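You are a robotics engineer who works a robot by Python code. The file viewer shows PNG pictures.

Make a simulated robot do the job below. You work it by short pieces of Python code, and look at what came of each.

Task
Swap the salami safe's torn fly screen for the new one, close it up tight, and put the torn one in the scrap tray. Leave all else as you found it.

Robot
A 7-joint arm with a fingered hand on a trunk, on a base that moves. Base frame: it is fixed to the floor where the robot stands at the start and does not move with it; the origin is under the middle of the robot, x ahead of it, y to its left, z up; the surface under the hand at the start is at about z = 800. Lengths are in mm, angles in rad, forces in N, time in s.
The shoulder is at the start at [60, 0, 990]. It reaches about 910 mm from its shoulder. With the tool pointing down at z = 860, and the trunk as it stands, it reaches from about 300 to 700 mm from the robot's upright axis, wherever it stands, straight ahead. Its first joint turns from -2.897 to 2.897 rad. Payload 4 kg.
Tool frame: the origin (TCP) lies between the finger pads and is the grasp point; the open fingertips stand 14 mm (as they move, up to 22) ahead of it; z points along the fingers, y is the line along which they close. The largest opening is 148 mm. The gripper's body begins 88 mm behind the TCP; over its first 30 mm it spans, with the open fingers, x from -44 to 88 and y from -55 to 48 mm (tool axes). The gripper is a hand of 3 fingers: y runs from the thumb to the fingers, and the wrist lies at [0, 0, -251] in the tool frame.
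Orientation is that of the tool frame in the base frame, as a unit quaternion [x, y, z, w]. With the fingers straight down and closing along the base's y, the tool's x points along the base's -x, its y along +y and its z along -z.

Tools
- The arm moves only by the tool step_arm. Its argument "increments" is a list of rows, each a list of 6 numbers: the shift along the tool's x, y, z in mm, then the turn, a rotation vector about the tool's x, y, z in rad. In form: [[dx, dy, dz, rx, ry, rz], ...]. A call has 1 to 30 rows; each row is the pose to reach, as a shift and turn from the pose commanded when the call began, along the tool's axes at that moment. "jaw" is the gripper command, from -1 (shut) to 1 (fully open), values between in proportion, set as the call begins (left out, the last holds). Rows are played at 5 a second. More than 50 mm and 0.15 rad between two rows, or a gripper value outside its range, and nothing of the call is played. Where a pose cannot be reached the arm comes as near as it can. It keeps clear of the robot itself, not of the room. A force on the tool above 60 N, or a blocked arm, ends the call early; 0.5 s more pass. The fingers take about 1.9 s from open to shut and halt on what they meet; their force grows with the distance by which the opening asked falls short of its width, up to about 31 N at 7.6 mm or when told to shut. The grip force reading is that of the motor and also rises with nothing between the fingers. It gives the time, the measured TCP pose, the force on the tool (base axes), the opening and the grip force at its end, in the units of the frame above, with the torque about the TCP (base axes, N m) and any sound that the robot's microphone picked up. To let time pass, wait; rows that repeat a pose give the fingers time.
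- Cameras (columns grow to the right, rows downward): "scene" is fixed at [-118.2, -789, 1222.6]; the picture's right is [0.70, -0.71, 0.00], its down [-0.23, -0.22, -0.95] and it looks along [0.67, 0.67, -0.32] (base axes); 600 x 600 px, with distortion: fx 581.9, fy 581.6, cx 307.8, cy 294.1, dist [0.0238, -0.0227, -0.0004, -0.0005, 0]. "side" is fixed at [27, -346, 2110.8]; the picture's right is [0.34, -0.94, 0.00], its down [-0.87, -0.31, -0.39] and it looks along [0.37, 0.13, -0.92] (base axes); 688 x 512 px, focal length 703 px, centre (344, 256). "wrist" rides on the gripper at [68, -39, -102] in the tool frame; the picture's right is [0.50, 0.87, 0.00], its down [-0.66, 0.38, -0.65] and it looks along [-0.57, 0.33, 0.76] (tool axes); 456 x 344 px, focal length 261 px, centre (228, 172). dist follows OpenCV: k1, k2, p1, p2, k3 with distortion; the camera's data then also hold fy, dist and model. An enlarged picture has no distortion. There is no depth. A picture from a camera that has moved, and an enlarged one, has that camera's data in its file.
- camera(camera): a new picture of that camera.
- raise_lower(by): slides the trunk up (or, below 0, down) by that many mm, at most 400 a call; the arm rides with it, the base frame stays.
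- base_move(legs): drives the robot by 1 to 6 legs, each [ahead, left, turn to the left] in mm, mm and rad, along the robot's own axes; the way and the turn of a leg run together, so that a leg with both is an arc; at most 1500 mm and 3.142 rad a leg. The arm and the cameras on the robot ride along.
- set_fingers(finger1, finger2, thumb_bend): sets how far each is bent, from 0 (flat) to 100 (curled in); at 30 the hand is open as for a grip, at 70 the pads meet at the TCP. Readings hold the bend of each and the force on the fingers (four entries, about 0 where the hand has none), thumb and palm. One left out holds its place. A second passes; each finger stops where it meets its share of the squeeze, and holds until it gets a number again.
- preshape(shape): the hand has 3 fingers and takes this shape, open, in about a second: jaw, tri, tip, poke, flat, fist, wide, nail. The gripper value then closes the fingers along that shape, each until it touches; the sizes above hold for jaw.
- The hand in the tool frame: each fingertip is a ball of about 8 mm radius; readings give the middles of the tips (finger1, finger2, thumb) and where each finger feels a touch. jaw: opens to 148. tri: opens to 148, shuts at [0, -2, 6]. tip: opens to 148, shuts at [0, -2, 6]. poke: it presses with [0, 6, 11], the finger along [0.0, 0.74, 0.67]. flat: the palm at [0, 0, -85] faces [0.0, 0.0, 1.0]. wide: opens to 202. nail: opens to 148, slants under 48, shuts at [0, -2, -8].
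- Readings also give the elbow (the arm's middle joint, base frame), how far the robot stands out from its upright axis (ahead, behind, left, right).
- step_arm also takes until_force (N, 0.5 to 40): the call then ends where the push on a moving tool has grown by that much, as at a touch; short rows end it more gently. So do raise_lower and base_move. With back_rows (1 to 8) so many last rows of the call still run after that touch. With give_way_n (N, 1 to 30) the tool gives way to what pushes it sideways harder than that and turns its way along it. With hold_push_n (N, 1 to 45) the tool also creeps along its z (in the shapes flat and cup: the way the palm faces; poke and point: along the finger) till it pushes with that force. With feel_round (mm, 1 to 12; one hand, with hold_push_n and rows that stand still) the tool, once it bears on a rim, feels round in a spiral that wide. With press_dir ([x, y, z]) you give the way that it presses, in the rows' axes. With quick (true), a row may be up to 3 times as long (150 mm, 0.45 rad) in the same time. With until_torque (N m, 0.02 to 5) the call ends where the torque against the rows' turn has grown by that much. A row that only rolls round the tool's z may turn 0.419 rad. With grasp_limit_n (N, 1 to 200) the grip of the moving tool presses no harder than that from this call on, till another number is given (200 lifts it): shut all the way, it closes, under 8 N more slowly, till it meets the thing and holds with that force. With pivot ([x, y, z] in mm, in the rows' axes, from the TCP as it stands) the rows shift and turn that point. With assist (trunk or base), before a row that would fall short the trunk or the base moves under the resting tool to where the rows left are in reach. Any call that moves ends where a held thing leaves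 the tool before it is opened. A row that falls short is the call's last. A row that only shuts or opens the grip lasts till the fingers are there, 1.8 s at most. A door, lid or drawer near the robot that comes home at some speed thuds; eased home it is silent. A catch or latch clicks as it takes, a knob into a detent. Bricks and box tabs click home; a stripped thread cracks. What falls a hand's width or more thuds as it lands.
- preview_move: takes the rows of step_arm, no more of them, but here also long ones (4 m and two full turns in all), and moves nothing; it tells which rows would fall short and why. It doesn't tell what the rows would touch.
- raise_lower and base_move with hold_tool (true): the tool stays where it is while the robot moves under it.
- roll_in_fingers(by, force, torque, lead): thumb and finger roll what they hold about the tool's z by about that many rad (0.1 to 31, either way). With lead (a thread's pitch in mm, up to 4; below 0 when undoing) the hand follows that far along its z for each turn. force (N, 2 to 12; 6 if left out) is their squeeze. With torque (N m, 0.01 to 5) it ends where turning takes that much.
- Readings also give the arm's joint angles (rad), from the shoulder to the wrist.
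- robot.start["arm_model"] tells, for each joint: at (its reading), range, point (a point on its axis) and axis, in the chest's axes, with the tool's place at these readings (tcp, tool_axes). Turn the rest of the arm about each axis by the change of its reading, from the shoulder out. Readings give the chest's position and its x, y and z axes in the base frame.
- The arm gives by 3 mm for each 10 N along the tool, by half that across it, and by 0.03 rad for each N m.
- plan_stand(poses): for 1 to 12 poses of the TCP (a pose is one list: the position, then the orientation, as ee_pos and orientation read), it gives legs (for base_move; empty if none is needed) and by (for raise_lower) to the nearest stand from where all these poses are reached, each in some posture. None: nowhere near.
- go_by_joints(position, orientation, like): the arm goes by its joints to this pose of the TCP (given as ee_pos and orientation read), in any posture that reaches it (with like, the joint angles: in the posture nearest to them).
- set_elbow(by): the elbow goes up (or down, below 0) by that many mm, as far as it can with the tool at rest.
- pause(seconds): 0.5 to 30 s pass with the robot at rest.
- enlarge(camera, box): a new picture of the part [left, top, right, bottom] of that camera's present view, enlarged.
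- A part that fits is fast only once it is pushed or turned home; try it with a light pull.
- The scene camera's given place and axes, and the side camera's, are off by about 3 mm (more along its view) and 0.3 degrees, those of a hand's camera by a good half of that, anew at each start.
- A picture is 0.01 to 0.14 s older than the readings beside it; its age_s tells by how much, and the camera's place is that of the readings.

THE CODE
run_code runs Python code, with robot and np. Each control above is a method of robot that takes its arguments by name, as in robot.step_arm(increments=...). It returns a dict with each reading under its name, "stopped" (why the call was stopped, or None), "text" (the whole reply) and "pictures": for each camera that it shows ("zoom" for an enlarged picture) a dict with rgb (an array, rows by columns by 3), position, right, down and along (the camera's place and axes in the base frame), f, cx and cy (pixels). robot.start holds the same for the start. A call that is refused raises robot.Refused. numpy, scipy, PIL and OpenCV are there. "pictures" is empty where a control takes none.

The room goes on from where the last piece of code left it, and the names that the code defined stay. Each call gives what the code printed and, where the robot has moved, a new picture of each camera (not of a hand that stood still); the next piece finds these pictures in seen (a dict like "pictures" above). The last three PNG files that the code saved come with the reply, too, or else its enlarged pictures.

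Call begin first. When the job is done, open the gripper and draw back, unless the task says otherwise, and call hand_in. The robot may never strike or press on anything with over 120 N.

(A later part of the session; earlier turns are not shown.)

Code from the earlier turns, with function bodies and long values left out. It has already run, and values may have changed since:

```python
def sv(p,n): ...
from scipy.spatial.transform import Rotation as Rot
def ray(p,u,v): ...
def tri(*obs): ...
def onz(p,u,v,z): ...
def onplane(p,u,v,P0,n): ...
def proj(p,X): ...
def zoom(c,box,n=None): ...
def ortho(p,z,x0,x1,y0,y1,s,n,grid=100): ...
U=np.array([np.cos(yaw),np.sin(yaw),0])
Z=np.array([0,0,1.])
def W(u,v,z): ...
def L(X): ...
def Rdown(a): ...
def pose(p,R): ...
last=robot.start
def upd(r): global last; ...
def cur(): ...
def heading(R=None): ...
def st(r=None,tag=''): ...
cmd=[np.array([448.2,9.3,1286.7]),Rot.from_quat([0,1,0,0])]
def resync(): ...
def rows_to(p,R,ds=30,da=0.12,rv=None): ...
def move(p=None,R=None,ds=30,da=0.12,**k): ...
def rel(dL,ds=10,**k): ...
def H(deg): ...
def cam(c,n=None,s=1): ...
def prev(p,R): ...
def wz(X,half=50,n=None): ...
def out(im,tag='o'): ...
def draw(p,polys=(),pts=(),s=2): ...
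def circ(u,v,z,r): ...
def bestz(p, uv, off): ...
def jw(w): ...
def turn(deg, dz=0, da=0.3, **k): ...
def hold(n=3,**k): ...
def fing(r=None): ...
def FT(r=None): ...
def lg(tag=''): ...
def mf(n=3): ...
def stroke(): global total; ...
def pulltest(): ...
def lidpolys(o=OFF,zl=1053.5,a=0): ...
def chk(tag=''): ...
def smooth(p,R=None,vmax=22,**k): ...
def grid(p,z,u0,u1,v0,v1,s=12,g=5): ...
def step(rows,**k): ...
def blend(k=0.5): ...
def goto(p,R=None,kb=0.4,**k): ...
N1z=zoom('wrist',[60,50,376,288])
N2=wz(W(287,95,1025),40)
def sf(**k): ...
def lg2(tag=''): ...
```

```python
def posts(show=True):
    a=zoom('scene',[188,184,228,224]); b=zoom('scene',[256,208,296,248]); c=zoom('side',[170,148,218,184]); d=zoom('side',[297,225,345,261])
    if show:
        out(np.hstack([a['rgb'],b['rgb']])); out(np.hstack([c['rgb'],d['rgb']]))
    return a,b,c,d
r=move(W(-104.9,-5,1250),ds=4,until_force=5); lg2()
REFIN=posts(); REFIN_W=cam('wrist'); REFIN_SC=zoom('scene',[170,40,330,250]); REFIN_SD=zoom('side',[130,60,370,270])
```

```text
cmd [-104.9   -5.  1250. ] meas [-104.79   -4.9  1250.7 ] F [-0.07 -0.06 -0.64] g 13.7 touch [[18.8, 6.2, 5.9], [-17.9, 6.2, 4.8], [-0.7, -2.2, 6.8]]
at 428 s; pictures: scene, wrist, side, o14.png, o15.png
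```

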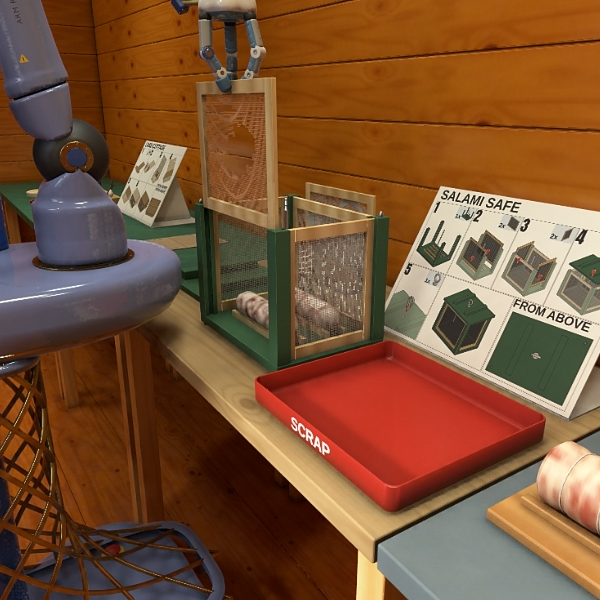

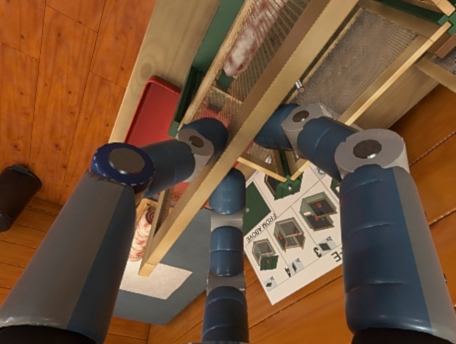

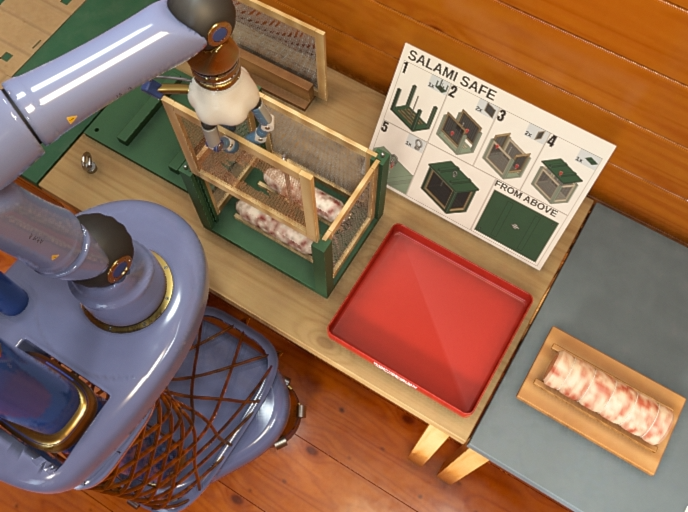

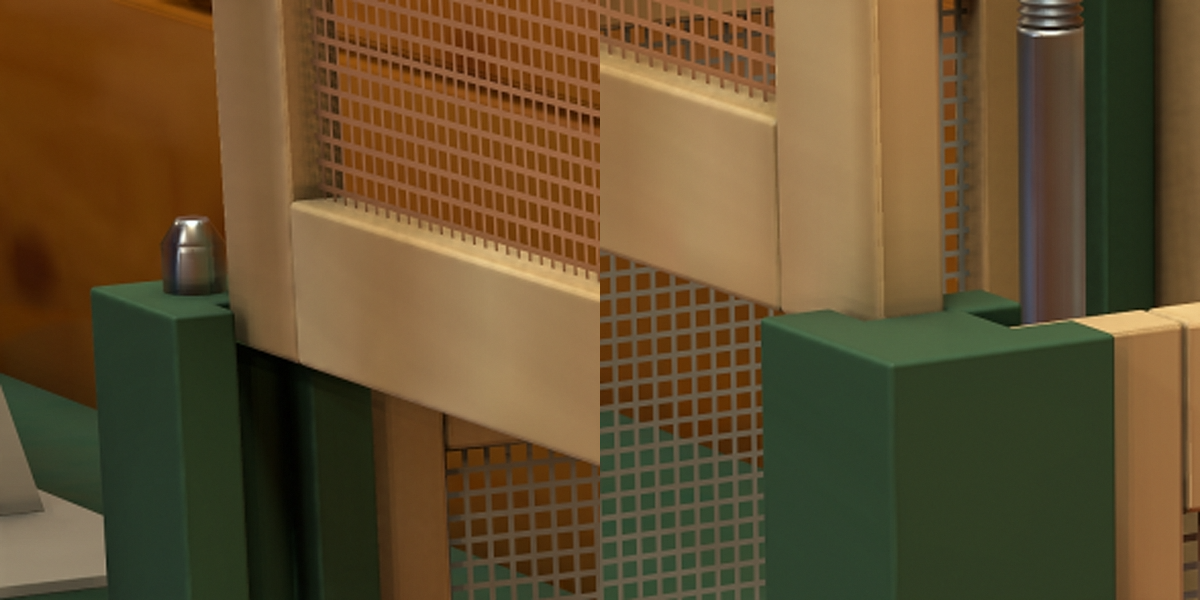

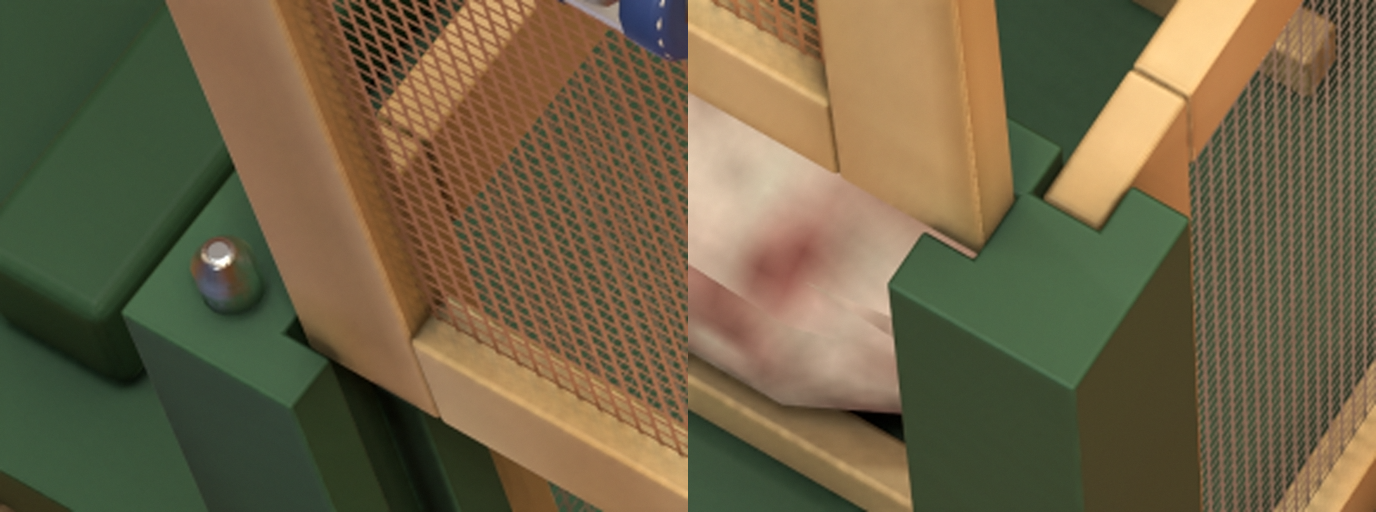

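```python
r=move(W(-104.9,-5,1262),ds=2,until_force=5); lg2(); hold(10)
REFOUT=posts(); lg2()
```

```text
cmd [-104.9   -5.  1262. ] meas [-104.57   -3.52 1262.8 ] F [-0.27 -0.03 -0.66] g 13.4 touch [[18.8, 6.5, 5.7], [-17.9, 5.4, 4.9], [-0.6, -2.1, 7.3]]
 cmd [-104.9   -5.  1262. ] meas [-104.55   -3.62 1262.9 ] F [-0.12  0.42 -0.82] g 13.8 touch [[18.9, 5.6, 5.9], [-18.1, 6.2, 4.9], [-0.5, -2.3, 6.9]]
at 434 s; pictures: scene, wrist, side, o16.png, o17.png
```

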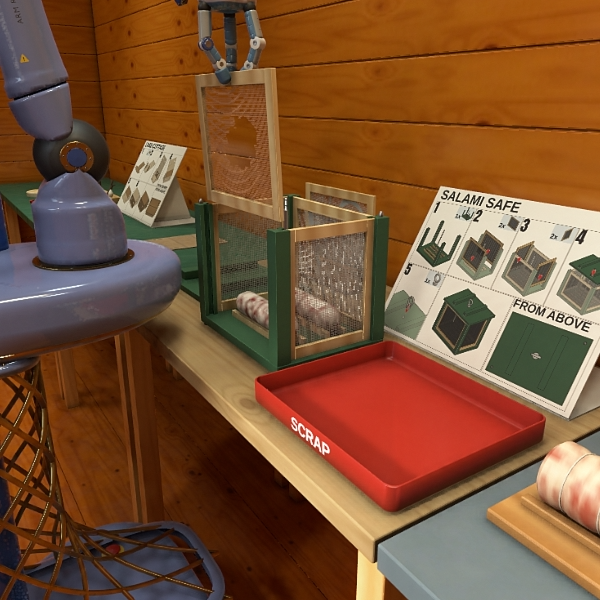

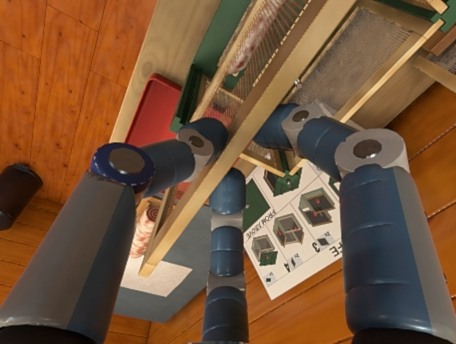

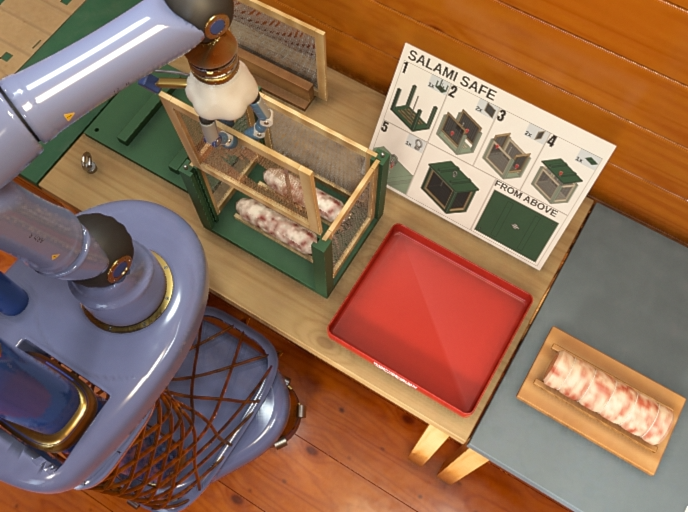

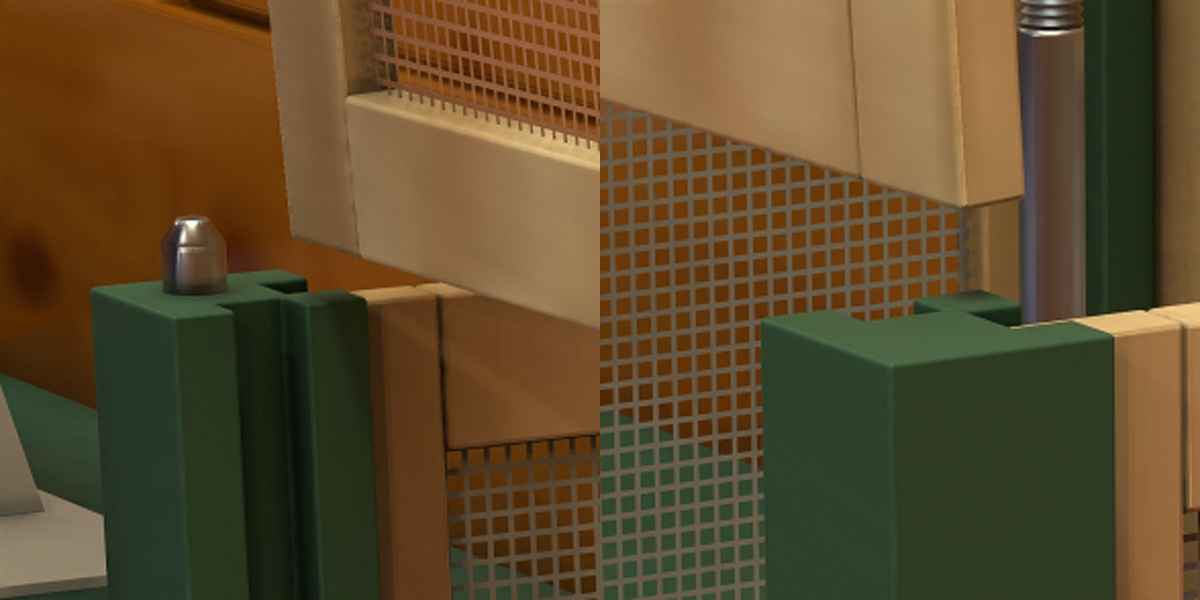

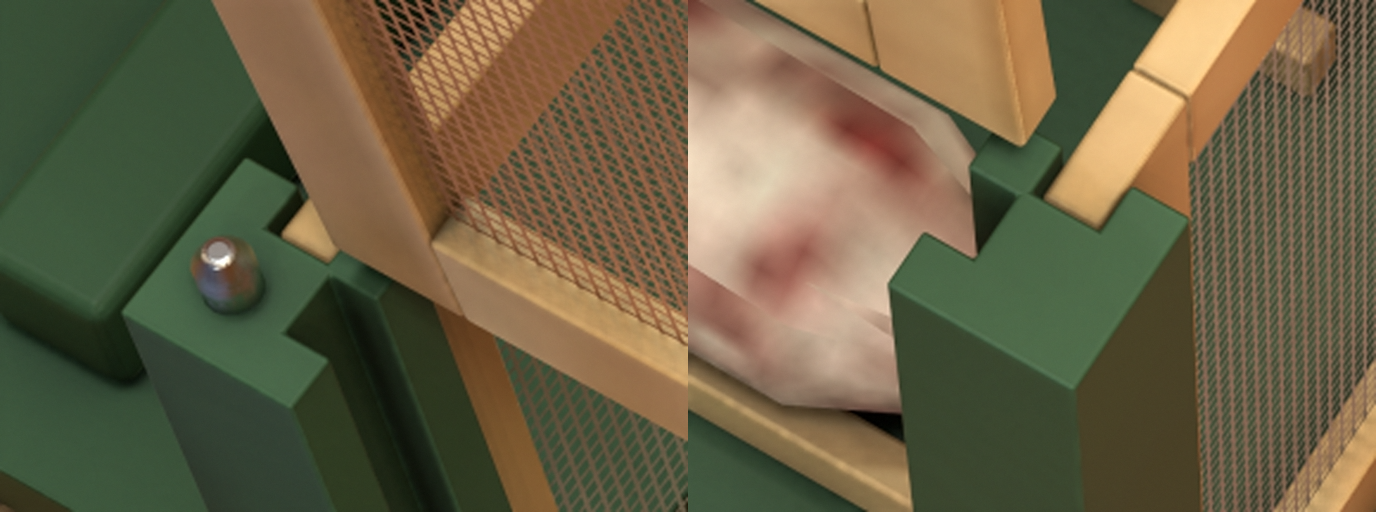

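```python
smooth(W(-104.9,-5,1290),vmax=8); smooth(W(-104.9,-342,1290),vmax=22); 
def HT(th,hd=-90): return H(hd)*Rot.from_rotvec([-np.radians(th),0,0])
def laypose(al,th,ub=70,zf=805):
    a=np.radians(al); g=W(ub-211*np.sin(a),-342,zf+211*np.cos(a)+4*np.sin(a)); R=HT(th)
    return g-R.apply([0,2,6]),R
seq=[(10,8),(20,18),(35,30),(50,40),(65,47),(76,50)]
p,R=laypose(10,8); smooth(p+60*Z,R,vmax=20); lg2(); print(last['joint angles'],L(last['elbow']))
rows=[]
for al,th in seq:
    p,R=laypose(al,th); rows.append([float(x) for x in list(cmd[1].inv().apply(p-cmd[0]))+list((cmd[1].inv()*R).as_rotvec())])
print(robot.preview_move(increments=rows)['text'])
zoom('side',[315,190,565,425],'a.png'); zoom('scene',[250,200,570,520],'b.png')
```

```text
cmd [  30.54 -342.   1079.15] meas [  33.57 -342.83 1080.8 ] F [ 0.25  0.38 -1.  ] g 13.4 touch [[19.0, 5.9, 6.1], [-17.9, 5.9, 5.3], [-0.7, -2.6, 7.2]]
[0.609, 0.75, -0.634, 1.159, 0.557, 1.306, -1.232] [-133.69  -44.29 1367.2 ]
every row is in reach
fingertips at the last pose, as now bent (base frame): [[399.0, -324.0, 868.0], [391.0, -360.0, 869.0], [385.0, -341.0, 854.0]]
at 445 s; pictures: scene, wrist, side, a.png, b.png
```

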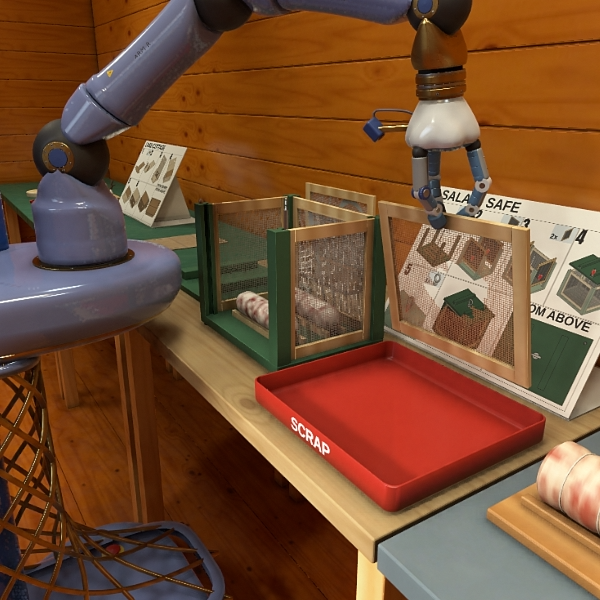

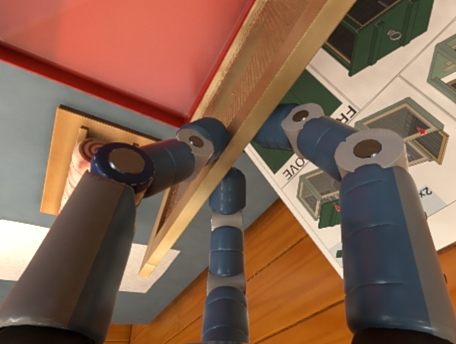

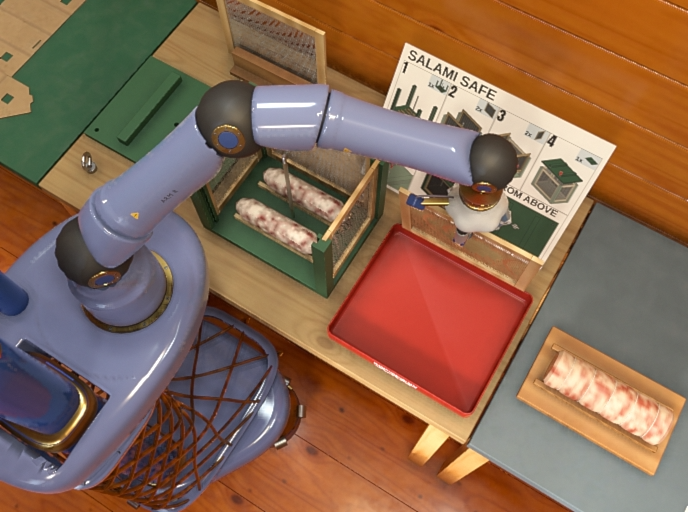

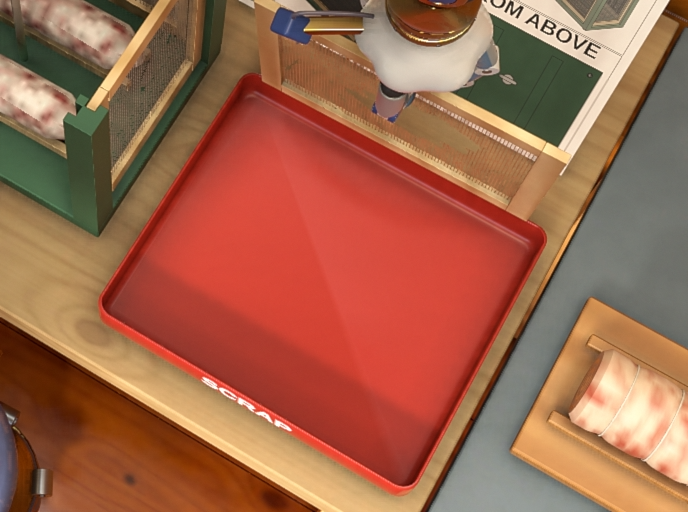

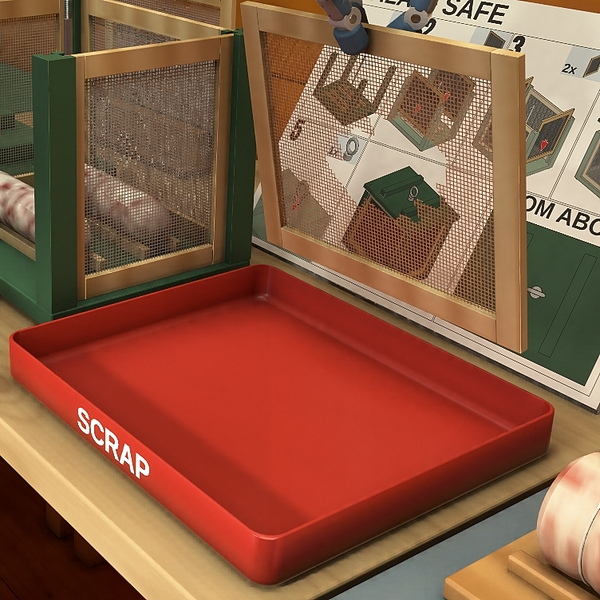

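```python
A=zoom('side',[315,190,565,425]); B=zoom('scene',[250,200,570,520])
for nm,a,b in [('scr BR',(527,221),(521,352)),('scr BL',(262,76),(268,240)),('scr TR',(566,163),(519,55)),('rim L',(247,74),(256,265)),('rim R',(546,233),(553,406))]:
    X,e=tri((A,*a),(B,*b)); print(nm,L(X),e)
print(L(onz(A,400,147,833)),L(onz(A,180,170,833)),L(onz(A,490,350,833)),L(onz(A,250,404,833)))
```

```text
scr BR [  79.15 -473.46  862.21] [1.3, 1.3]
scr BL [  81.72 -207.63  856.76] [0.8, 0.8]
scr TR [  38.46 -470.2  1077.1 ] [2.7, 2.7]
rim L [  89.06 -188.11  824.29] [1.3, 1.3]
rim R [  94.48 -494.15  824.59] [1.0, 1.0]
[  95.45 -344.69  833.  ] [ -27.95 -186.76  833.  ] [ -31.42 -498.28  833.  ] [-179.68 -346.57  833.  ]
at 445 s; pictures: 468_zoom.png, 469_zoom.png
```

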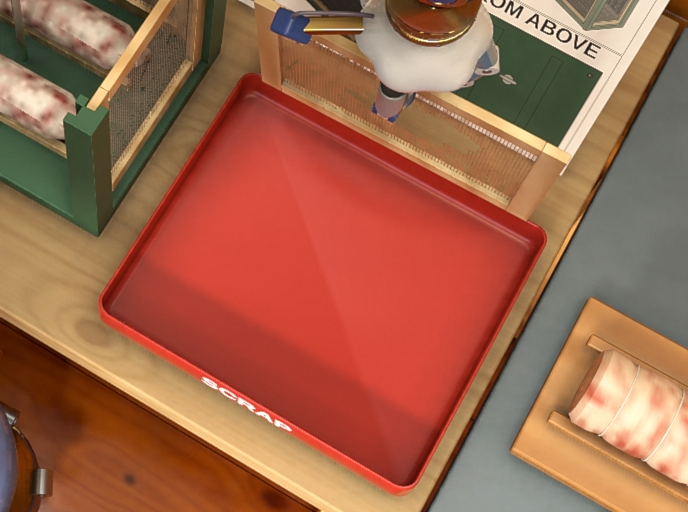

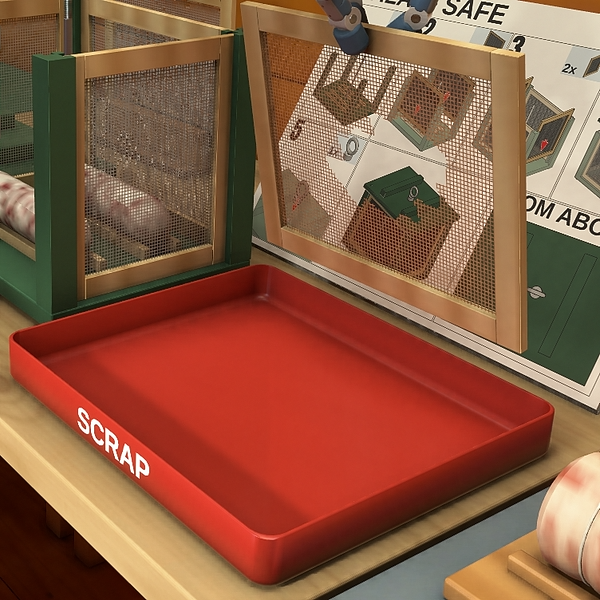

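```python
p,R=laypose(10,8,ub=59); move(p+50*Z,R,ds=5); 
r=move(p-6*Z,R,ds=2,until_force=2); lg2(); print('dz vs plan',(cmd[0]-p)[2], (cur()[0]-p)[2])
zoom('scene',[250,200,570,520],'b.png')
```

```text
STOP stopped in row 29: the force on the tool changed by as much as was asked; the commanded pose now lies on the row's line, as far along as the tool got
 cmd [  19.54 -342.   1015.28] meas [  21.7  -342.74 1015.3 ] F [-0.72 -0.47  0.97] g 14.3 touch [[18.6, 6.0, 5.4], [-18.0, 6.3, 5.9], [0.4, -2.1, 7.4]]
dz vs plan -3.875862068965489 -3.8522908067729986
at 454 s; pictures: scene, wrist, side, b.png
```

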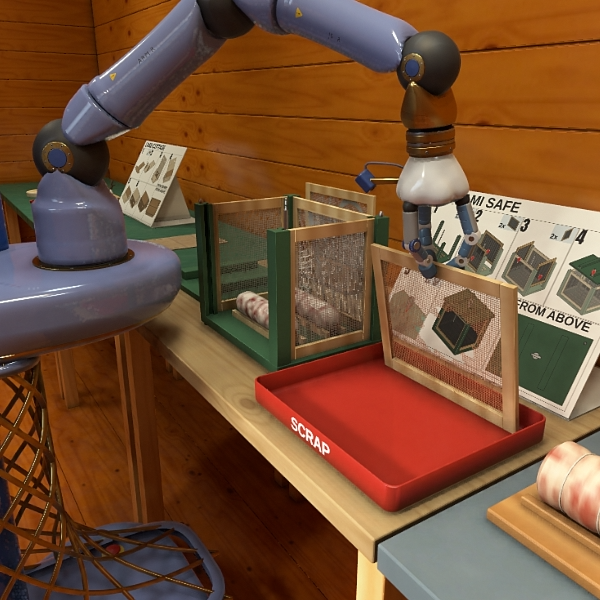

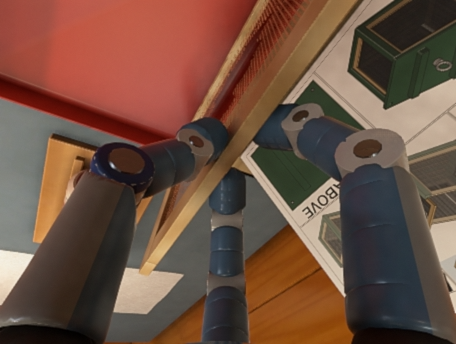

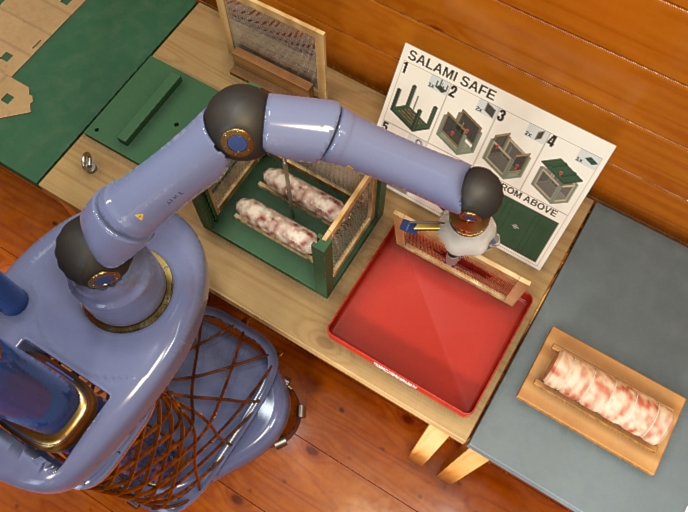

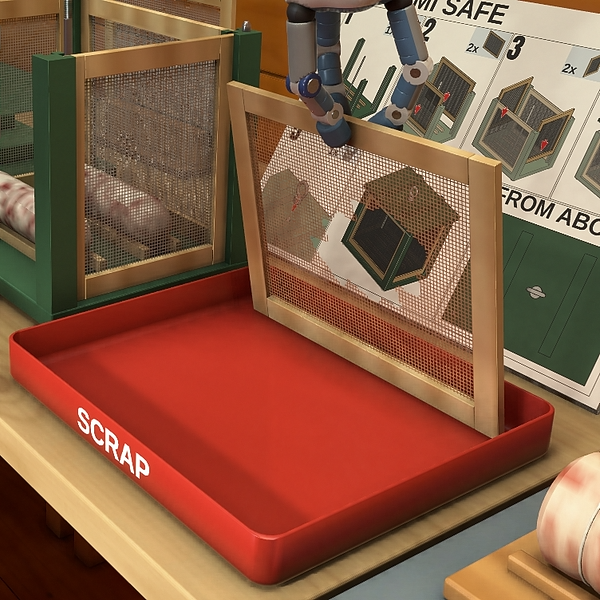

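```python
for al,th in [(20,16),(30,25),(40,33),(50,40),(60,45),(68,48)]:
    p,R=laypose(al,th,ub=67,zf=803.5); r=move(p,R,ds=7,da=0.03,until_force=6); f=lg2(str(al))
    if r['stopped'] or np.linalg.norm(f)>6: break
print(last['joint angles'],L(last['elbow']))
zoom('scene',[230,280,570,540],'b.png'); zoom('side',[315,210,545,440],'a.png')
```

```text
20 cmd [  -8.74 -342.   1008.36] meas [  -7.36 -341.01 1007.5 ] F [-0.03 -0.28 -0.41] g 13.9 touch [[18.1, 6.4, 5.7], [-17.3, 6.1, 4.8], [0.5, -1.7, 7.4]]
30 cmd [ -42.85 -342.    992.82] meas [ -40.78 -343.35  993.1 ] F [-0.24  0.05 -0.4 ] g 14.1 touch [[19.4, 6.3, 5.8], [-17.6, 5.9, 5.5], [0.2, -1.4, 6.8]]
40 cmd [ -73.57 -342.    971.65] meas [ -71.8  -342.03  972.8 ] F [-0.36  0.19  0.48] g 14.3 touch [[19.6, 6.1, 8.1], [-18.5, 5.9, 8.3], [0.2, -2.3, 6.7]]
50 cmd [-100.02 -342.    945.5 ] meas [ -99.33 -342.73  946.4 ] F [-0.07  0.45  0.19] g 14.7 touch [[19.3, 5.8, 11.2], [-18.4, 5.8, 10.9], [0.2, -2.6, 6.3]]
60 cmd [-121.39 -342.    915.29] meas [-118.61 -342.34  914.3 ] F [-0.08 -0.18  0.52] g 15.7 touch [[19.6, 6.5, 13.1], [-18.2, 5.7, 13.0], [-0.1, -3.5, 6.9]]
68 cmd [-134.43 -342.    888.78] meas [-132.14 -342.6   889.3 ] F [-0.01  0.2  -0.19] g 17.5 touch [[20.5, 5.2, 8.1], [-20.1, 5.7, 9.6], [-0.2, -5.6, 3.7]]
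[1.386, 0.888, -0.216, 1.798, 1.326, 1.056, -2.588] [-280.67 -164.77 1325.8 ]
at 469 s; pictures: scene, wrist, side, b.png, a.png
```

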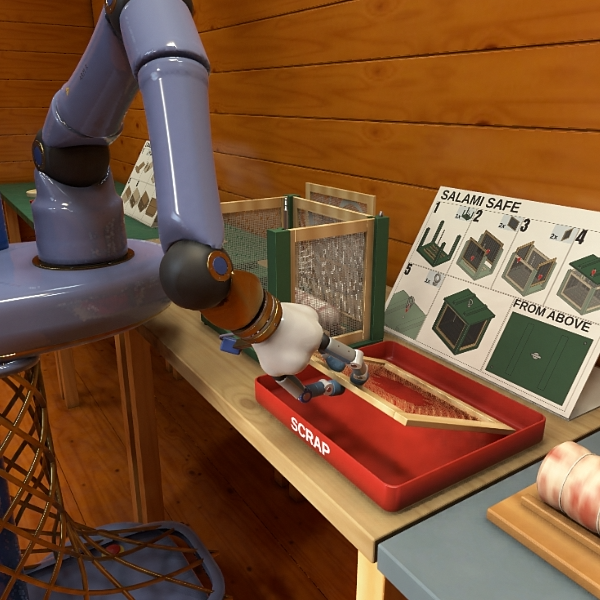

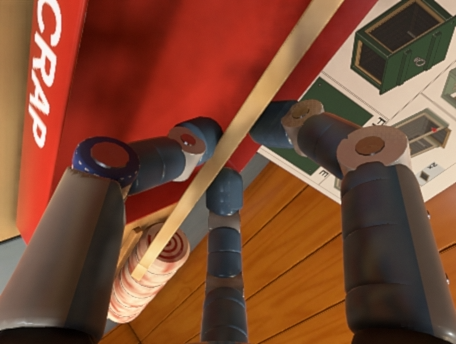

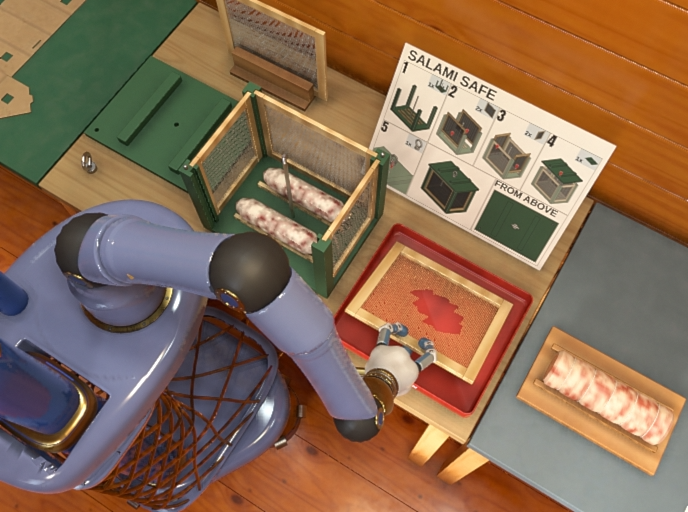

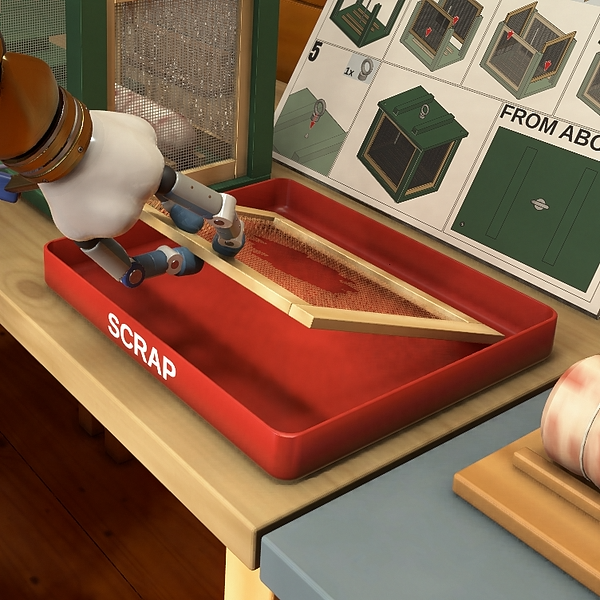

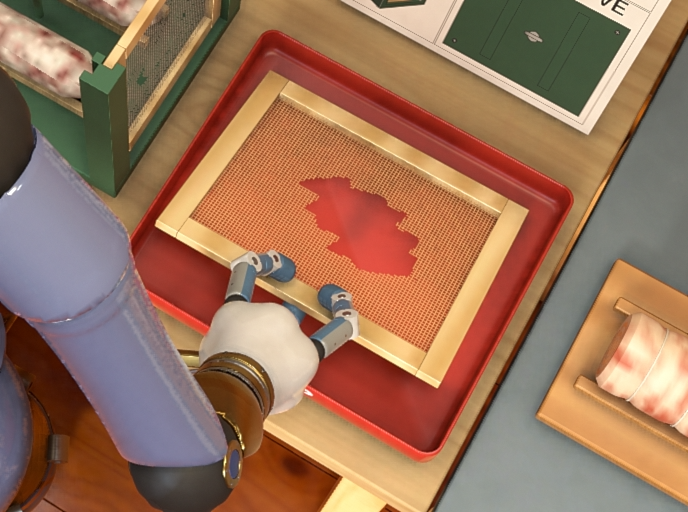

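```python
p,R=laypose(72,50,ub=73,zf=803.5); r=move(p,R,ds=4,da=0.03,until_force=4); lg2()
sf(finger1=55,finger2=55); sf(finger1=33,finger2=33); lg2(); fing()
p,R=laypose(77,41,ub=75,zf=803.5); r=move(p,R,ds=3,da=0.025,until_force=2.5); lg2(); fing()
zoom('scene',[230,280,570,540],'b.png'); zoom('side',[315,210,545,440],'a.png')
```

```text
cmd [-133.55 -342.    874.83] meas [-132.57 -342.99  874.9 ] F [-0.41  0.24  0.25] g 17.7 touch [[20.8, 4.7, 9.4], [-19.7, 5.1, 8.2], [-0.3, -6.7, 4.3]]
 cmd [-133.55 -342.    874.83] meas [-132.45 -343.07  874.7 ] F [ 0.08  0.19 -0.57] g 0.5 touch [None, None, [-0.1, -4.3, 3.5]]
  tips [[66.3, 38.2, 5.7], [-66.6, 39.4, 6.8], [-0.4, -11.3, 5.2]] ff [0.1, 0.0, 0.0, 0.1, 0.4, 0.1] bend [33.0, 33.0, 68.0] [('mean force', [0.12, 0.17, -0.57]), ('touch', [None, None, [-0.1, -4.3, 3.5]])]
 cmd [-136.04 -342.    858.08] meas [-134.54 -344.32  857.8 ] F [-0.02  0.08 -0.27] g 0.4 touch [None, None, [0.6, -5.8, -2.3]]
  tips [[66.3, 38.2, 5.7], [-66.6, 39.4, 6.8], [-0.4, -11.3, 5.2]] ff [0.0, 0.0, 0.1, 0.0, 0.4, 0.0] bend [33.0, 33.0, 68.0] [('mean force', [0.0, 0.08, -0.27]), ('touch', [None, None, [0.6, -5.8, -2.3]])]
at 477 s; pictures: scene, wrist, side, b.png, a.png
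```

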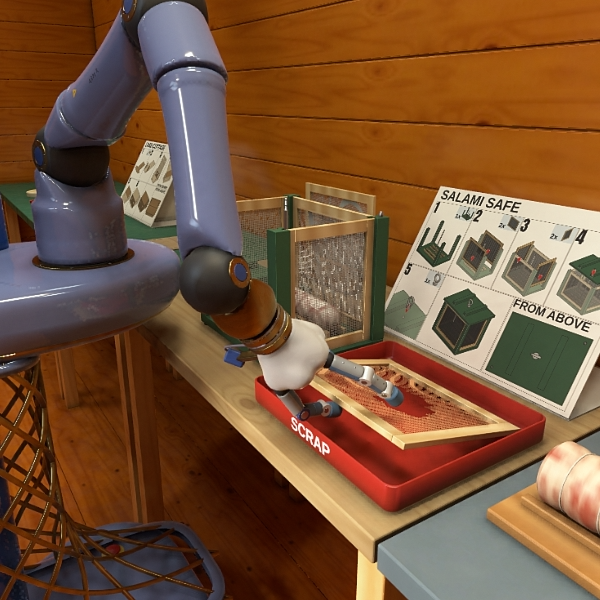

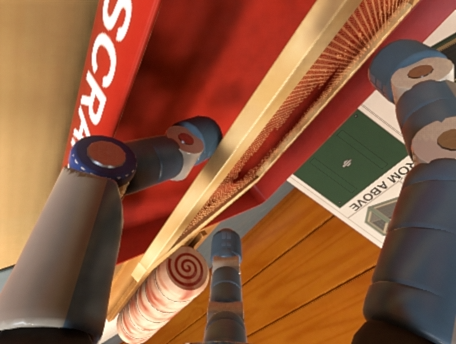

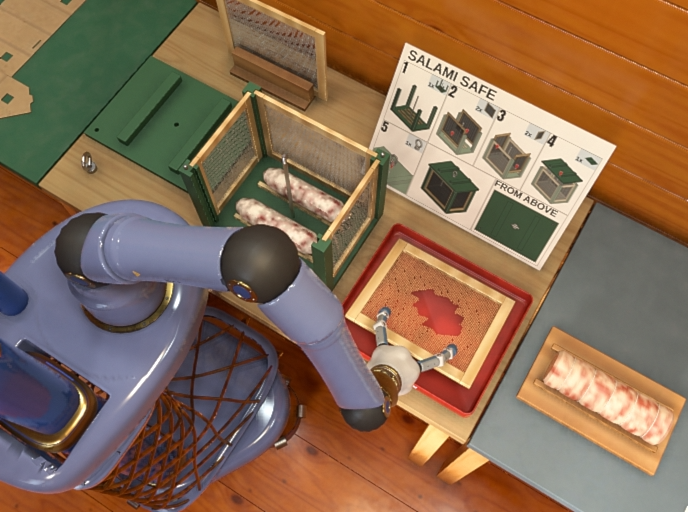

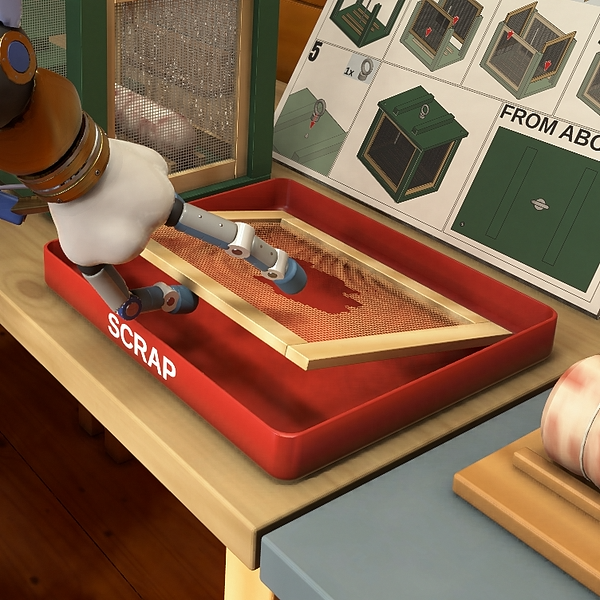

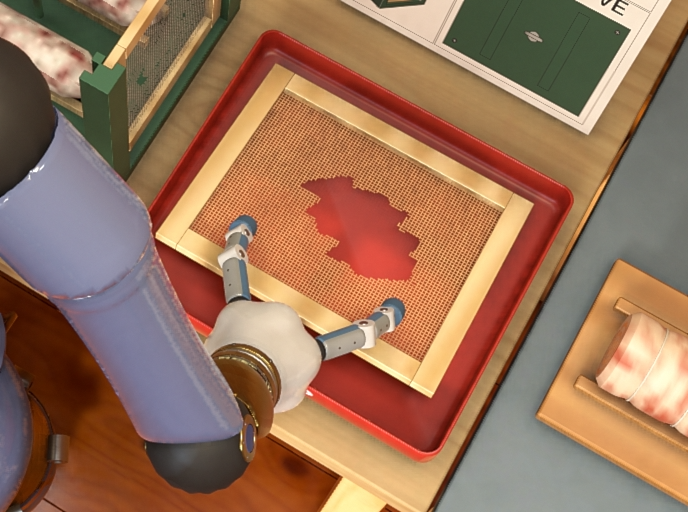

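```python
r=rel([-4,0,-4],ds=1,until_force=2.5); 
r=rel([-20,0,0],ds=1,until_force=2.5); print(r['text'][-300:]); lg2()
r=rel([-8,0,25],ds=4); lg2()
zoom('scene',[230,280,570,540],'b.png'); zoom('side',[315,210,545,440],'a.png')
```

```text
n about the tool's z of: [5.585, -2.094]
trunk travel left (down, up): [-574.0, 16.0]
robot x, y, heading: [237.7, 161.3, -0.206]
stands out: [276.0, 325.0, 305.0, 540.0]
chest position: [234.5, 161.5, 1140.6]
chest axes: [[0.9788, -0.2046, 0.0001], [0.2046, 0.9788, 0.0001], [-0.0001, -0.0001, 1.0]]
 cmd [-160.04 -342.    854.08] meas [-158.39 -344.57  854.2 ] F [ 0.03 -0.34  0.07] g 0.0 touch None
 cmd [-168.04 -342.    879.08] meas [-166.16 -343.02  878.1 ] F [-0.15  0.21  0.16] g 0.1 touch None
at 486 s; pictures: scene, wrist, side, b.png, a.png
```

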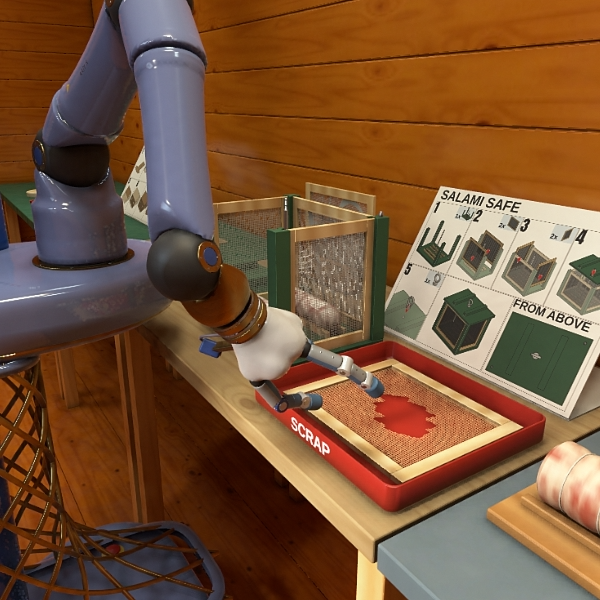

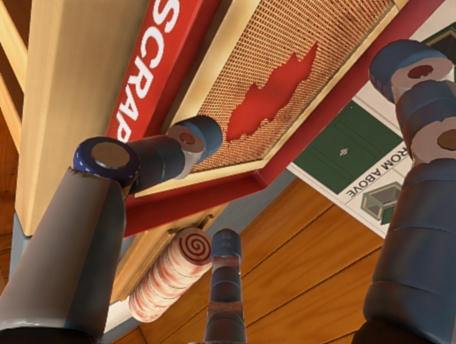

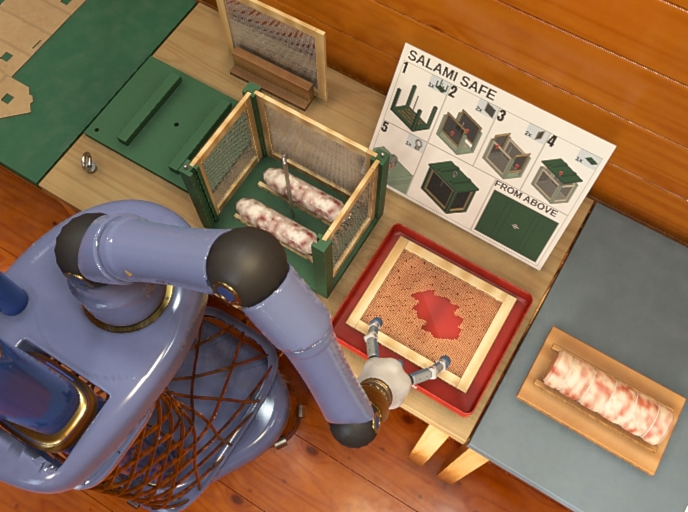

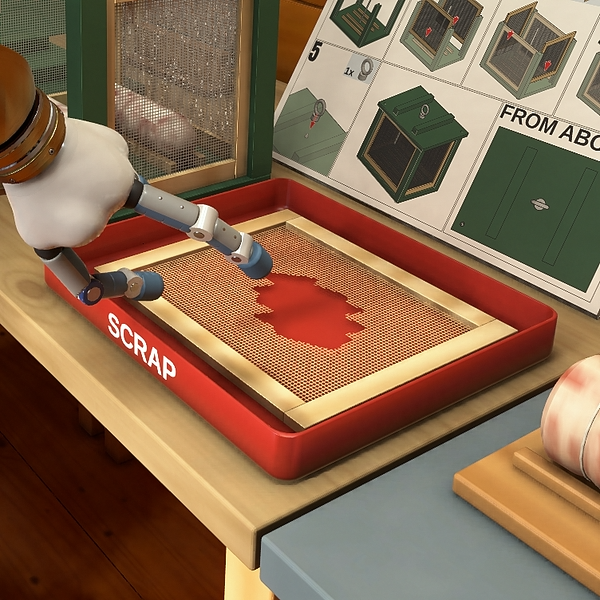

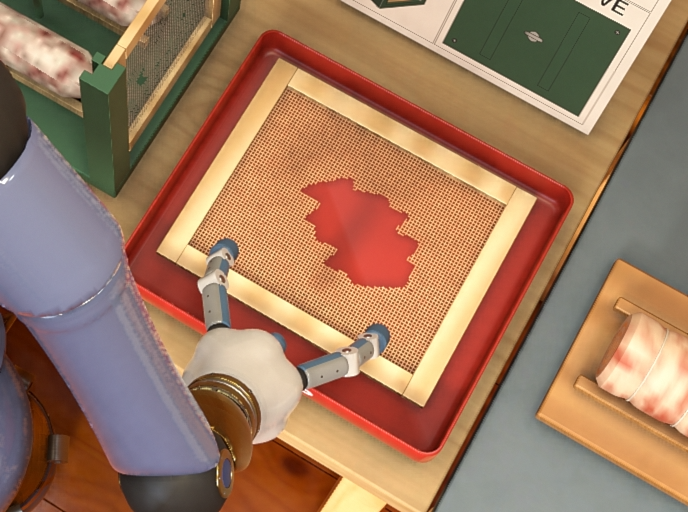

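```python
move(W(-150,-342,1000),HT(30),ds=20,da=0.08); move(W(-100,-320,1160),H(-90),ds=20,da=0.08,jaw=jw(44)); blend(0.4)
goto(W(100,60,1160),H(-90)); goto(W(260,220,1110),H(-90),ds=20); goto(W(273.5,220.5,1066),H(-89.3),ds=10); hold(3); st(); print(last['joint angles'])
NW=cam('wrist'); NWa=zoom('wrist',[110,170,230,260]); NWb=zoom('wrist',[220,0,340,90])
out(draw(NWa)); out(draw(NWb))
zoom('scene',[290,130,400,240],'a.png')
```

```text
t 500.2 L [ 272.48  220.98 1066.6 ] hd -89.3 zax [    1.56    -1.25 -1000.  ] F [-0.18  0.37 -0.3 ] T [ 0.02  0.   -0.01] w 43.3 g 0.0 stop None
[-0.281, 0.89, -0.262, 0.829, 0.202, 1.442, 0.073]
at 500 s; pictures: scene, wrist, side, o18.png, o19.png, a.png
```

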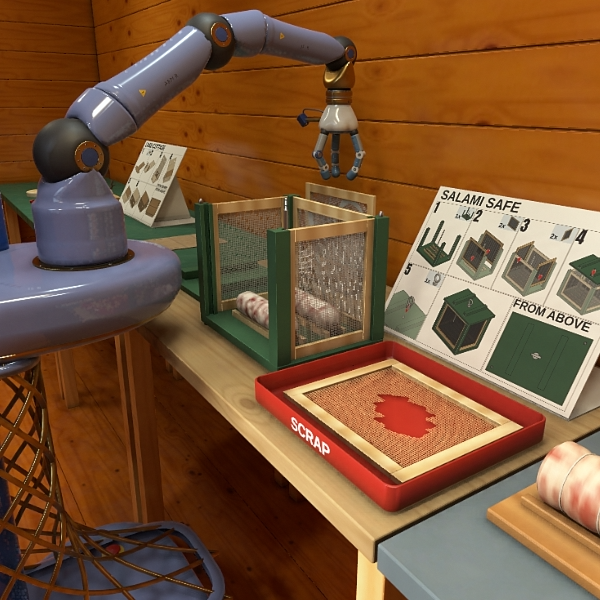

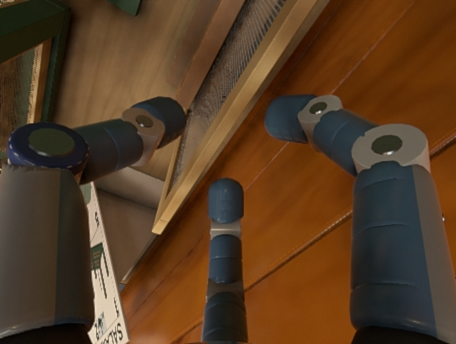

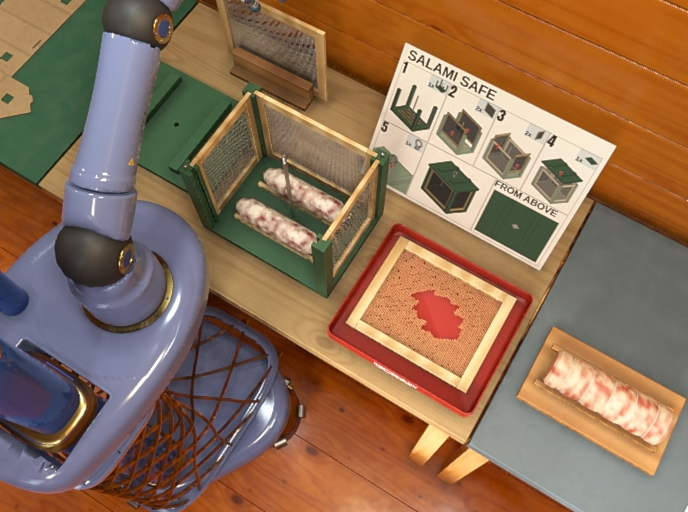

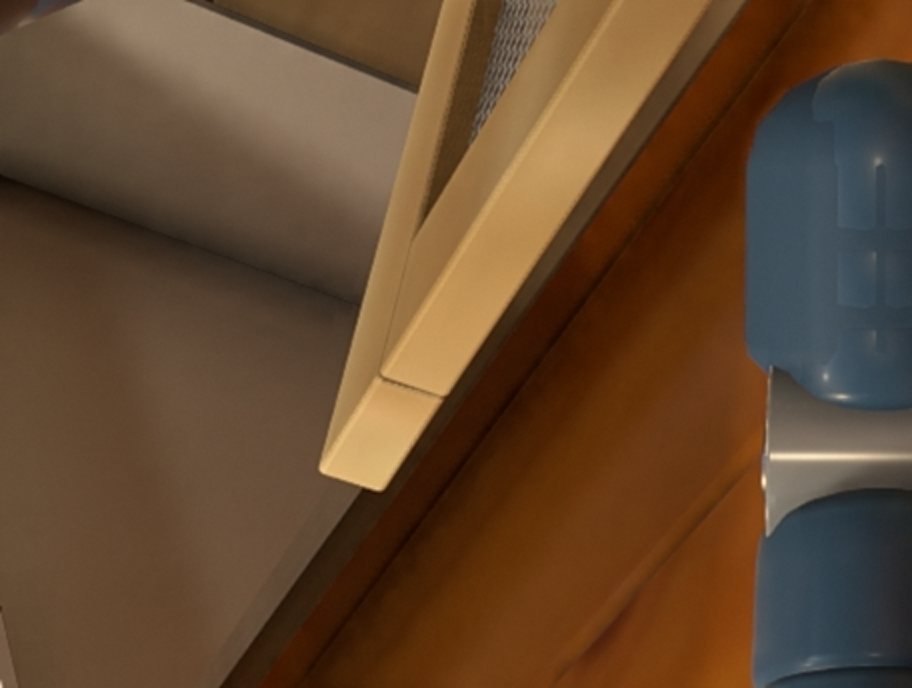

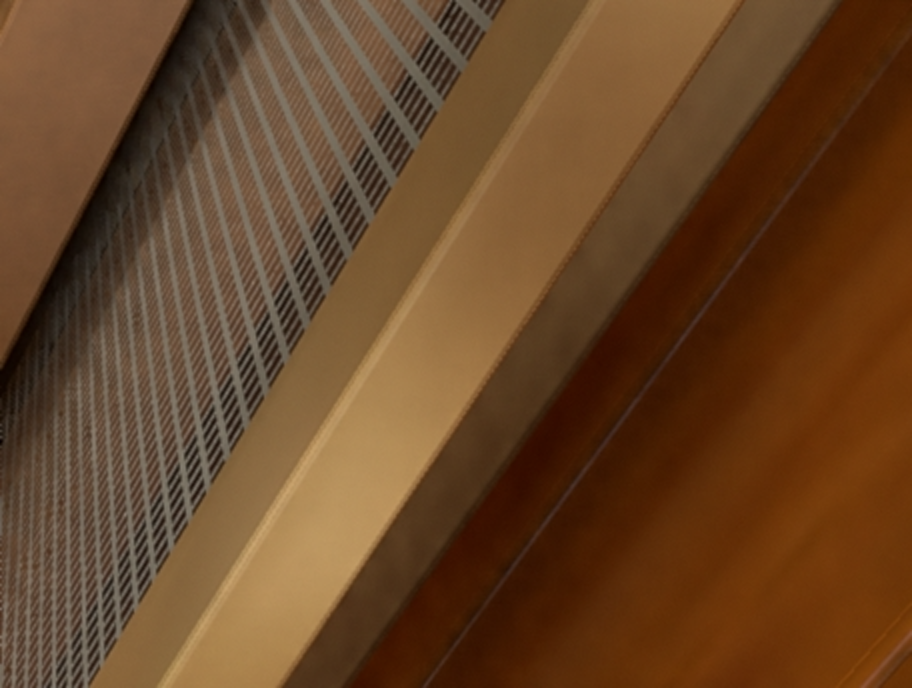

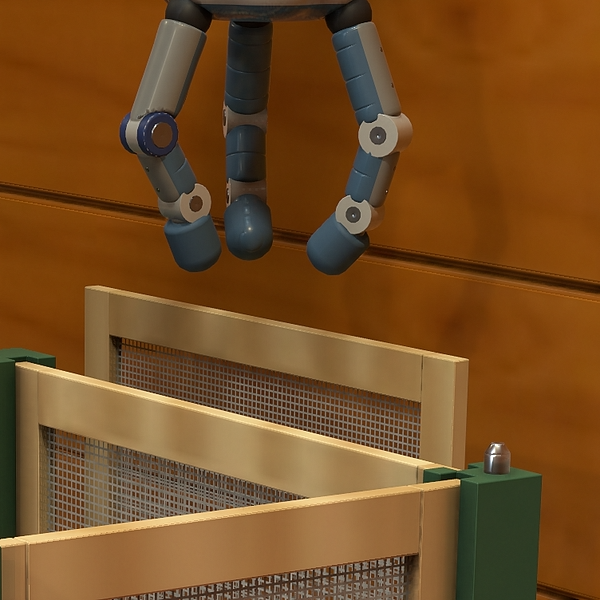

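```python
for a,obs in [('front',[(NWa,319/2,469/2),(N2,315/2,334/2),(N1z,36/2,337/2)]),('back',[(NWa,381/2,492/2),(N2,381/2,368/2),(N1z,43/2,354/2)])]:
    print(a,[ (L(tri(*o)[0]),tri(*o)[1]) for o in [obs,obs[:2],[obs[0],obs[2]]]])
for z in [1028,1031]:
    print(z,[L(onz(*o,z)) for o in [(NWa,319/2,469/2),(NWa,381/2,492/2),(NWb,586/2,0),(NWb,746/2,0),(NWb,158/2,688/2),(NWb,280/2,688/2)]])
SZ=zoom('scene',[290,130,400,240])
tips=[cur()[0]+cur()[1].apply(t) for t in last['fingertips']]
print([proj(SZ,t) for t in tips])
print(L(onplane(SZ,457,361,W(273,0,0),U)),L(onplane(SZ,85,288,W(270,0,0),U)))
```

```text
front [(array([ 272.6 ,   91.36, 1029.92]), [0.2, 1.2, 1.1]), (array([ 272.04,   94.04, 1031.96]), [0.1, 0.1]), (array([ 273.12,   89.64, 1029.09]), [0.2, 0.2])]
back [(array([ 280.37,   90.42, 1029.38]), [0.4, 1.4, 1.1]), (array([ 279.55,   93.75, 1032.1 ]), [0.2, 0.2]), (array([ 281.01,   88.4 , 1028.4 ]), [0.0, 0.0])]
1028 [array([ 273.31,   88.34, 1028.  ]), array([ 281.17,   87.79, 1028.  ]), array([ 269.88,  287.56, 1028.  ]), array([ 278.09,  292.44, 1028.  ]), array([ 270.95,  238.43, 1028.  ]), array([ 278.69,  243.03, 1028.  ])]
1031 [array([ 272.46,   92.59, 1031.  ]), array([ 280.15,   92.05, 1031.  ]), array([ 269.1 ,  287.56, 1031.  ]), array([ 277.14,  292.33, 1031.  ]), array([ 270.14,  239.48, 1031.  ]), array([ 277.72,  243.98, 1031.  ])]
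[array([235.66, 218.19]), array([311.  , 229.63]), array([187.97, 231.36])]
[ 273.     79.48 1022.29] [ 270.    340.59 1021.18]
at 500 s; pictures: 522_zoom.png
```

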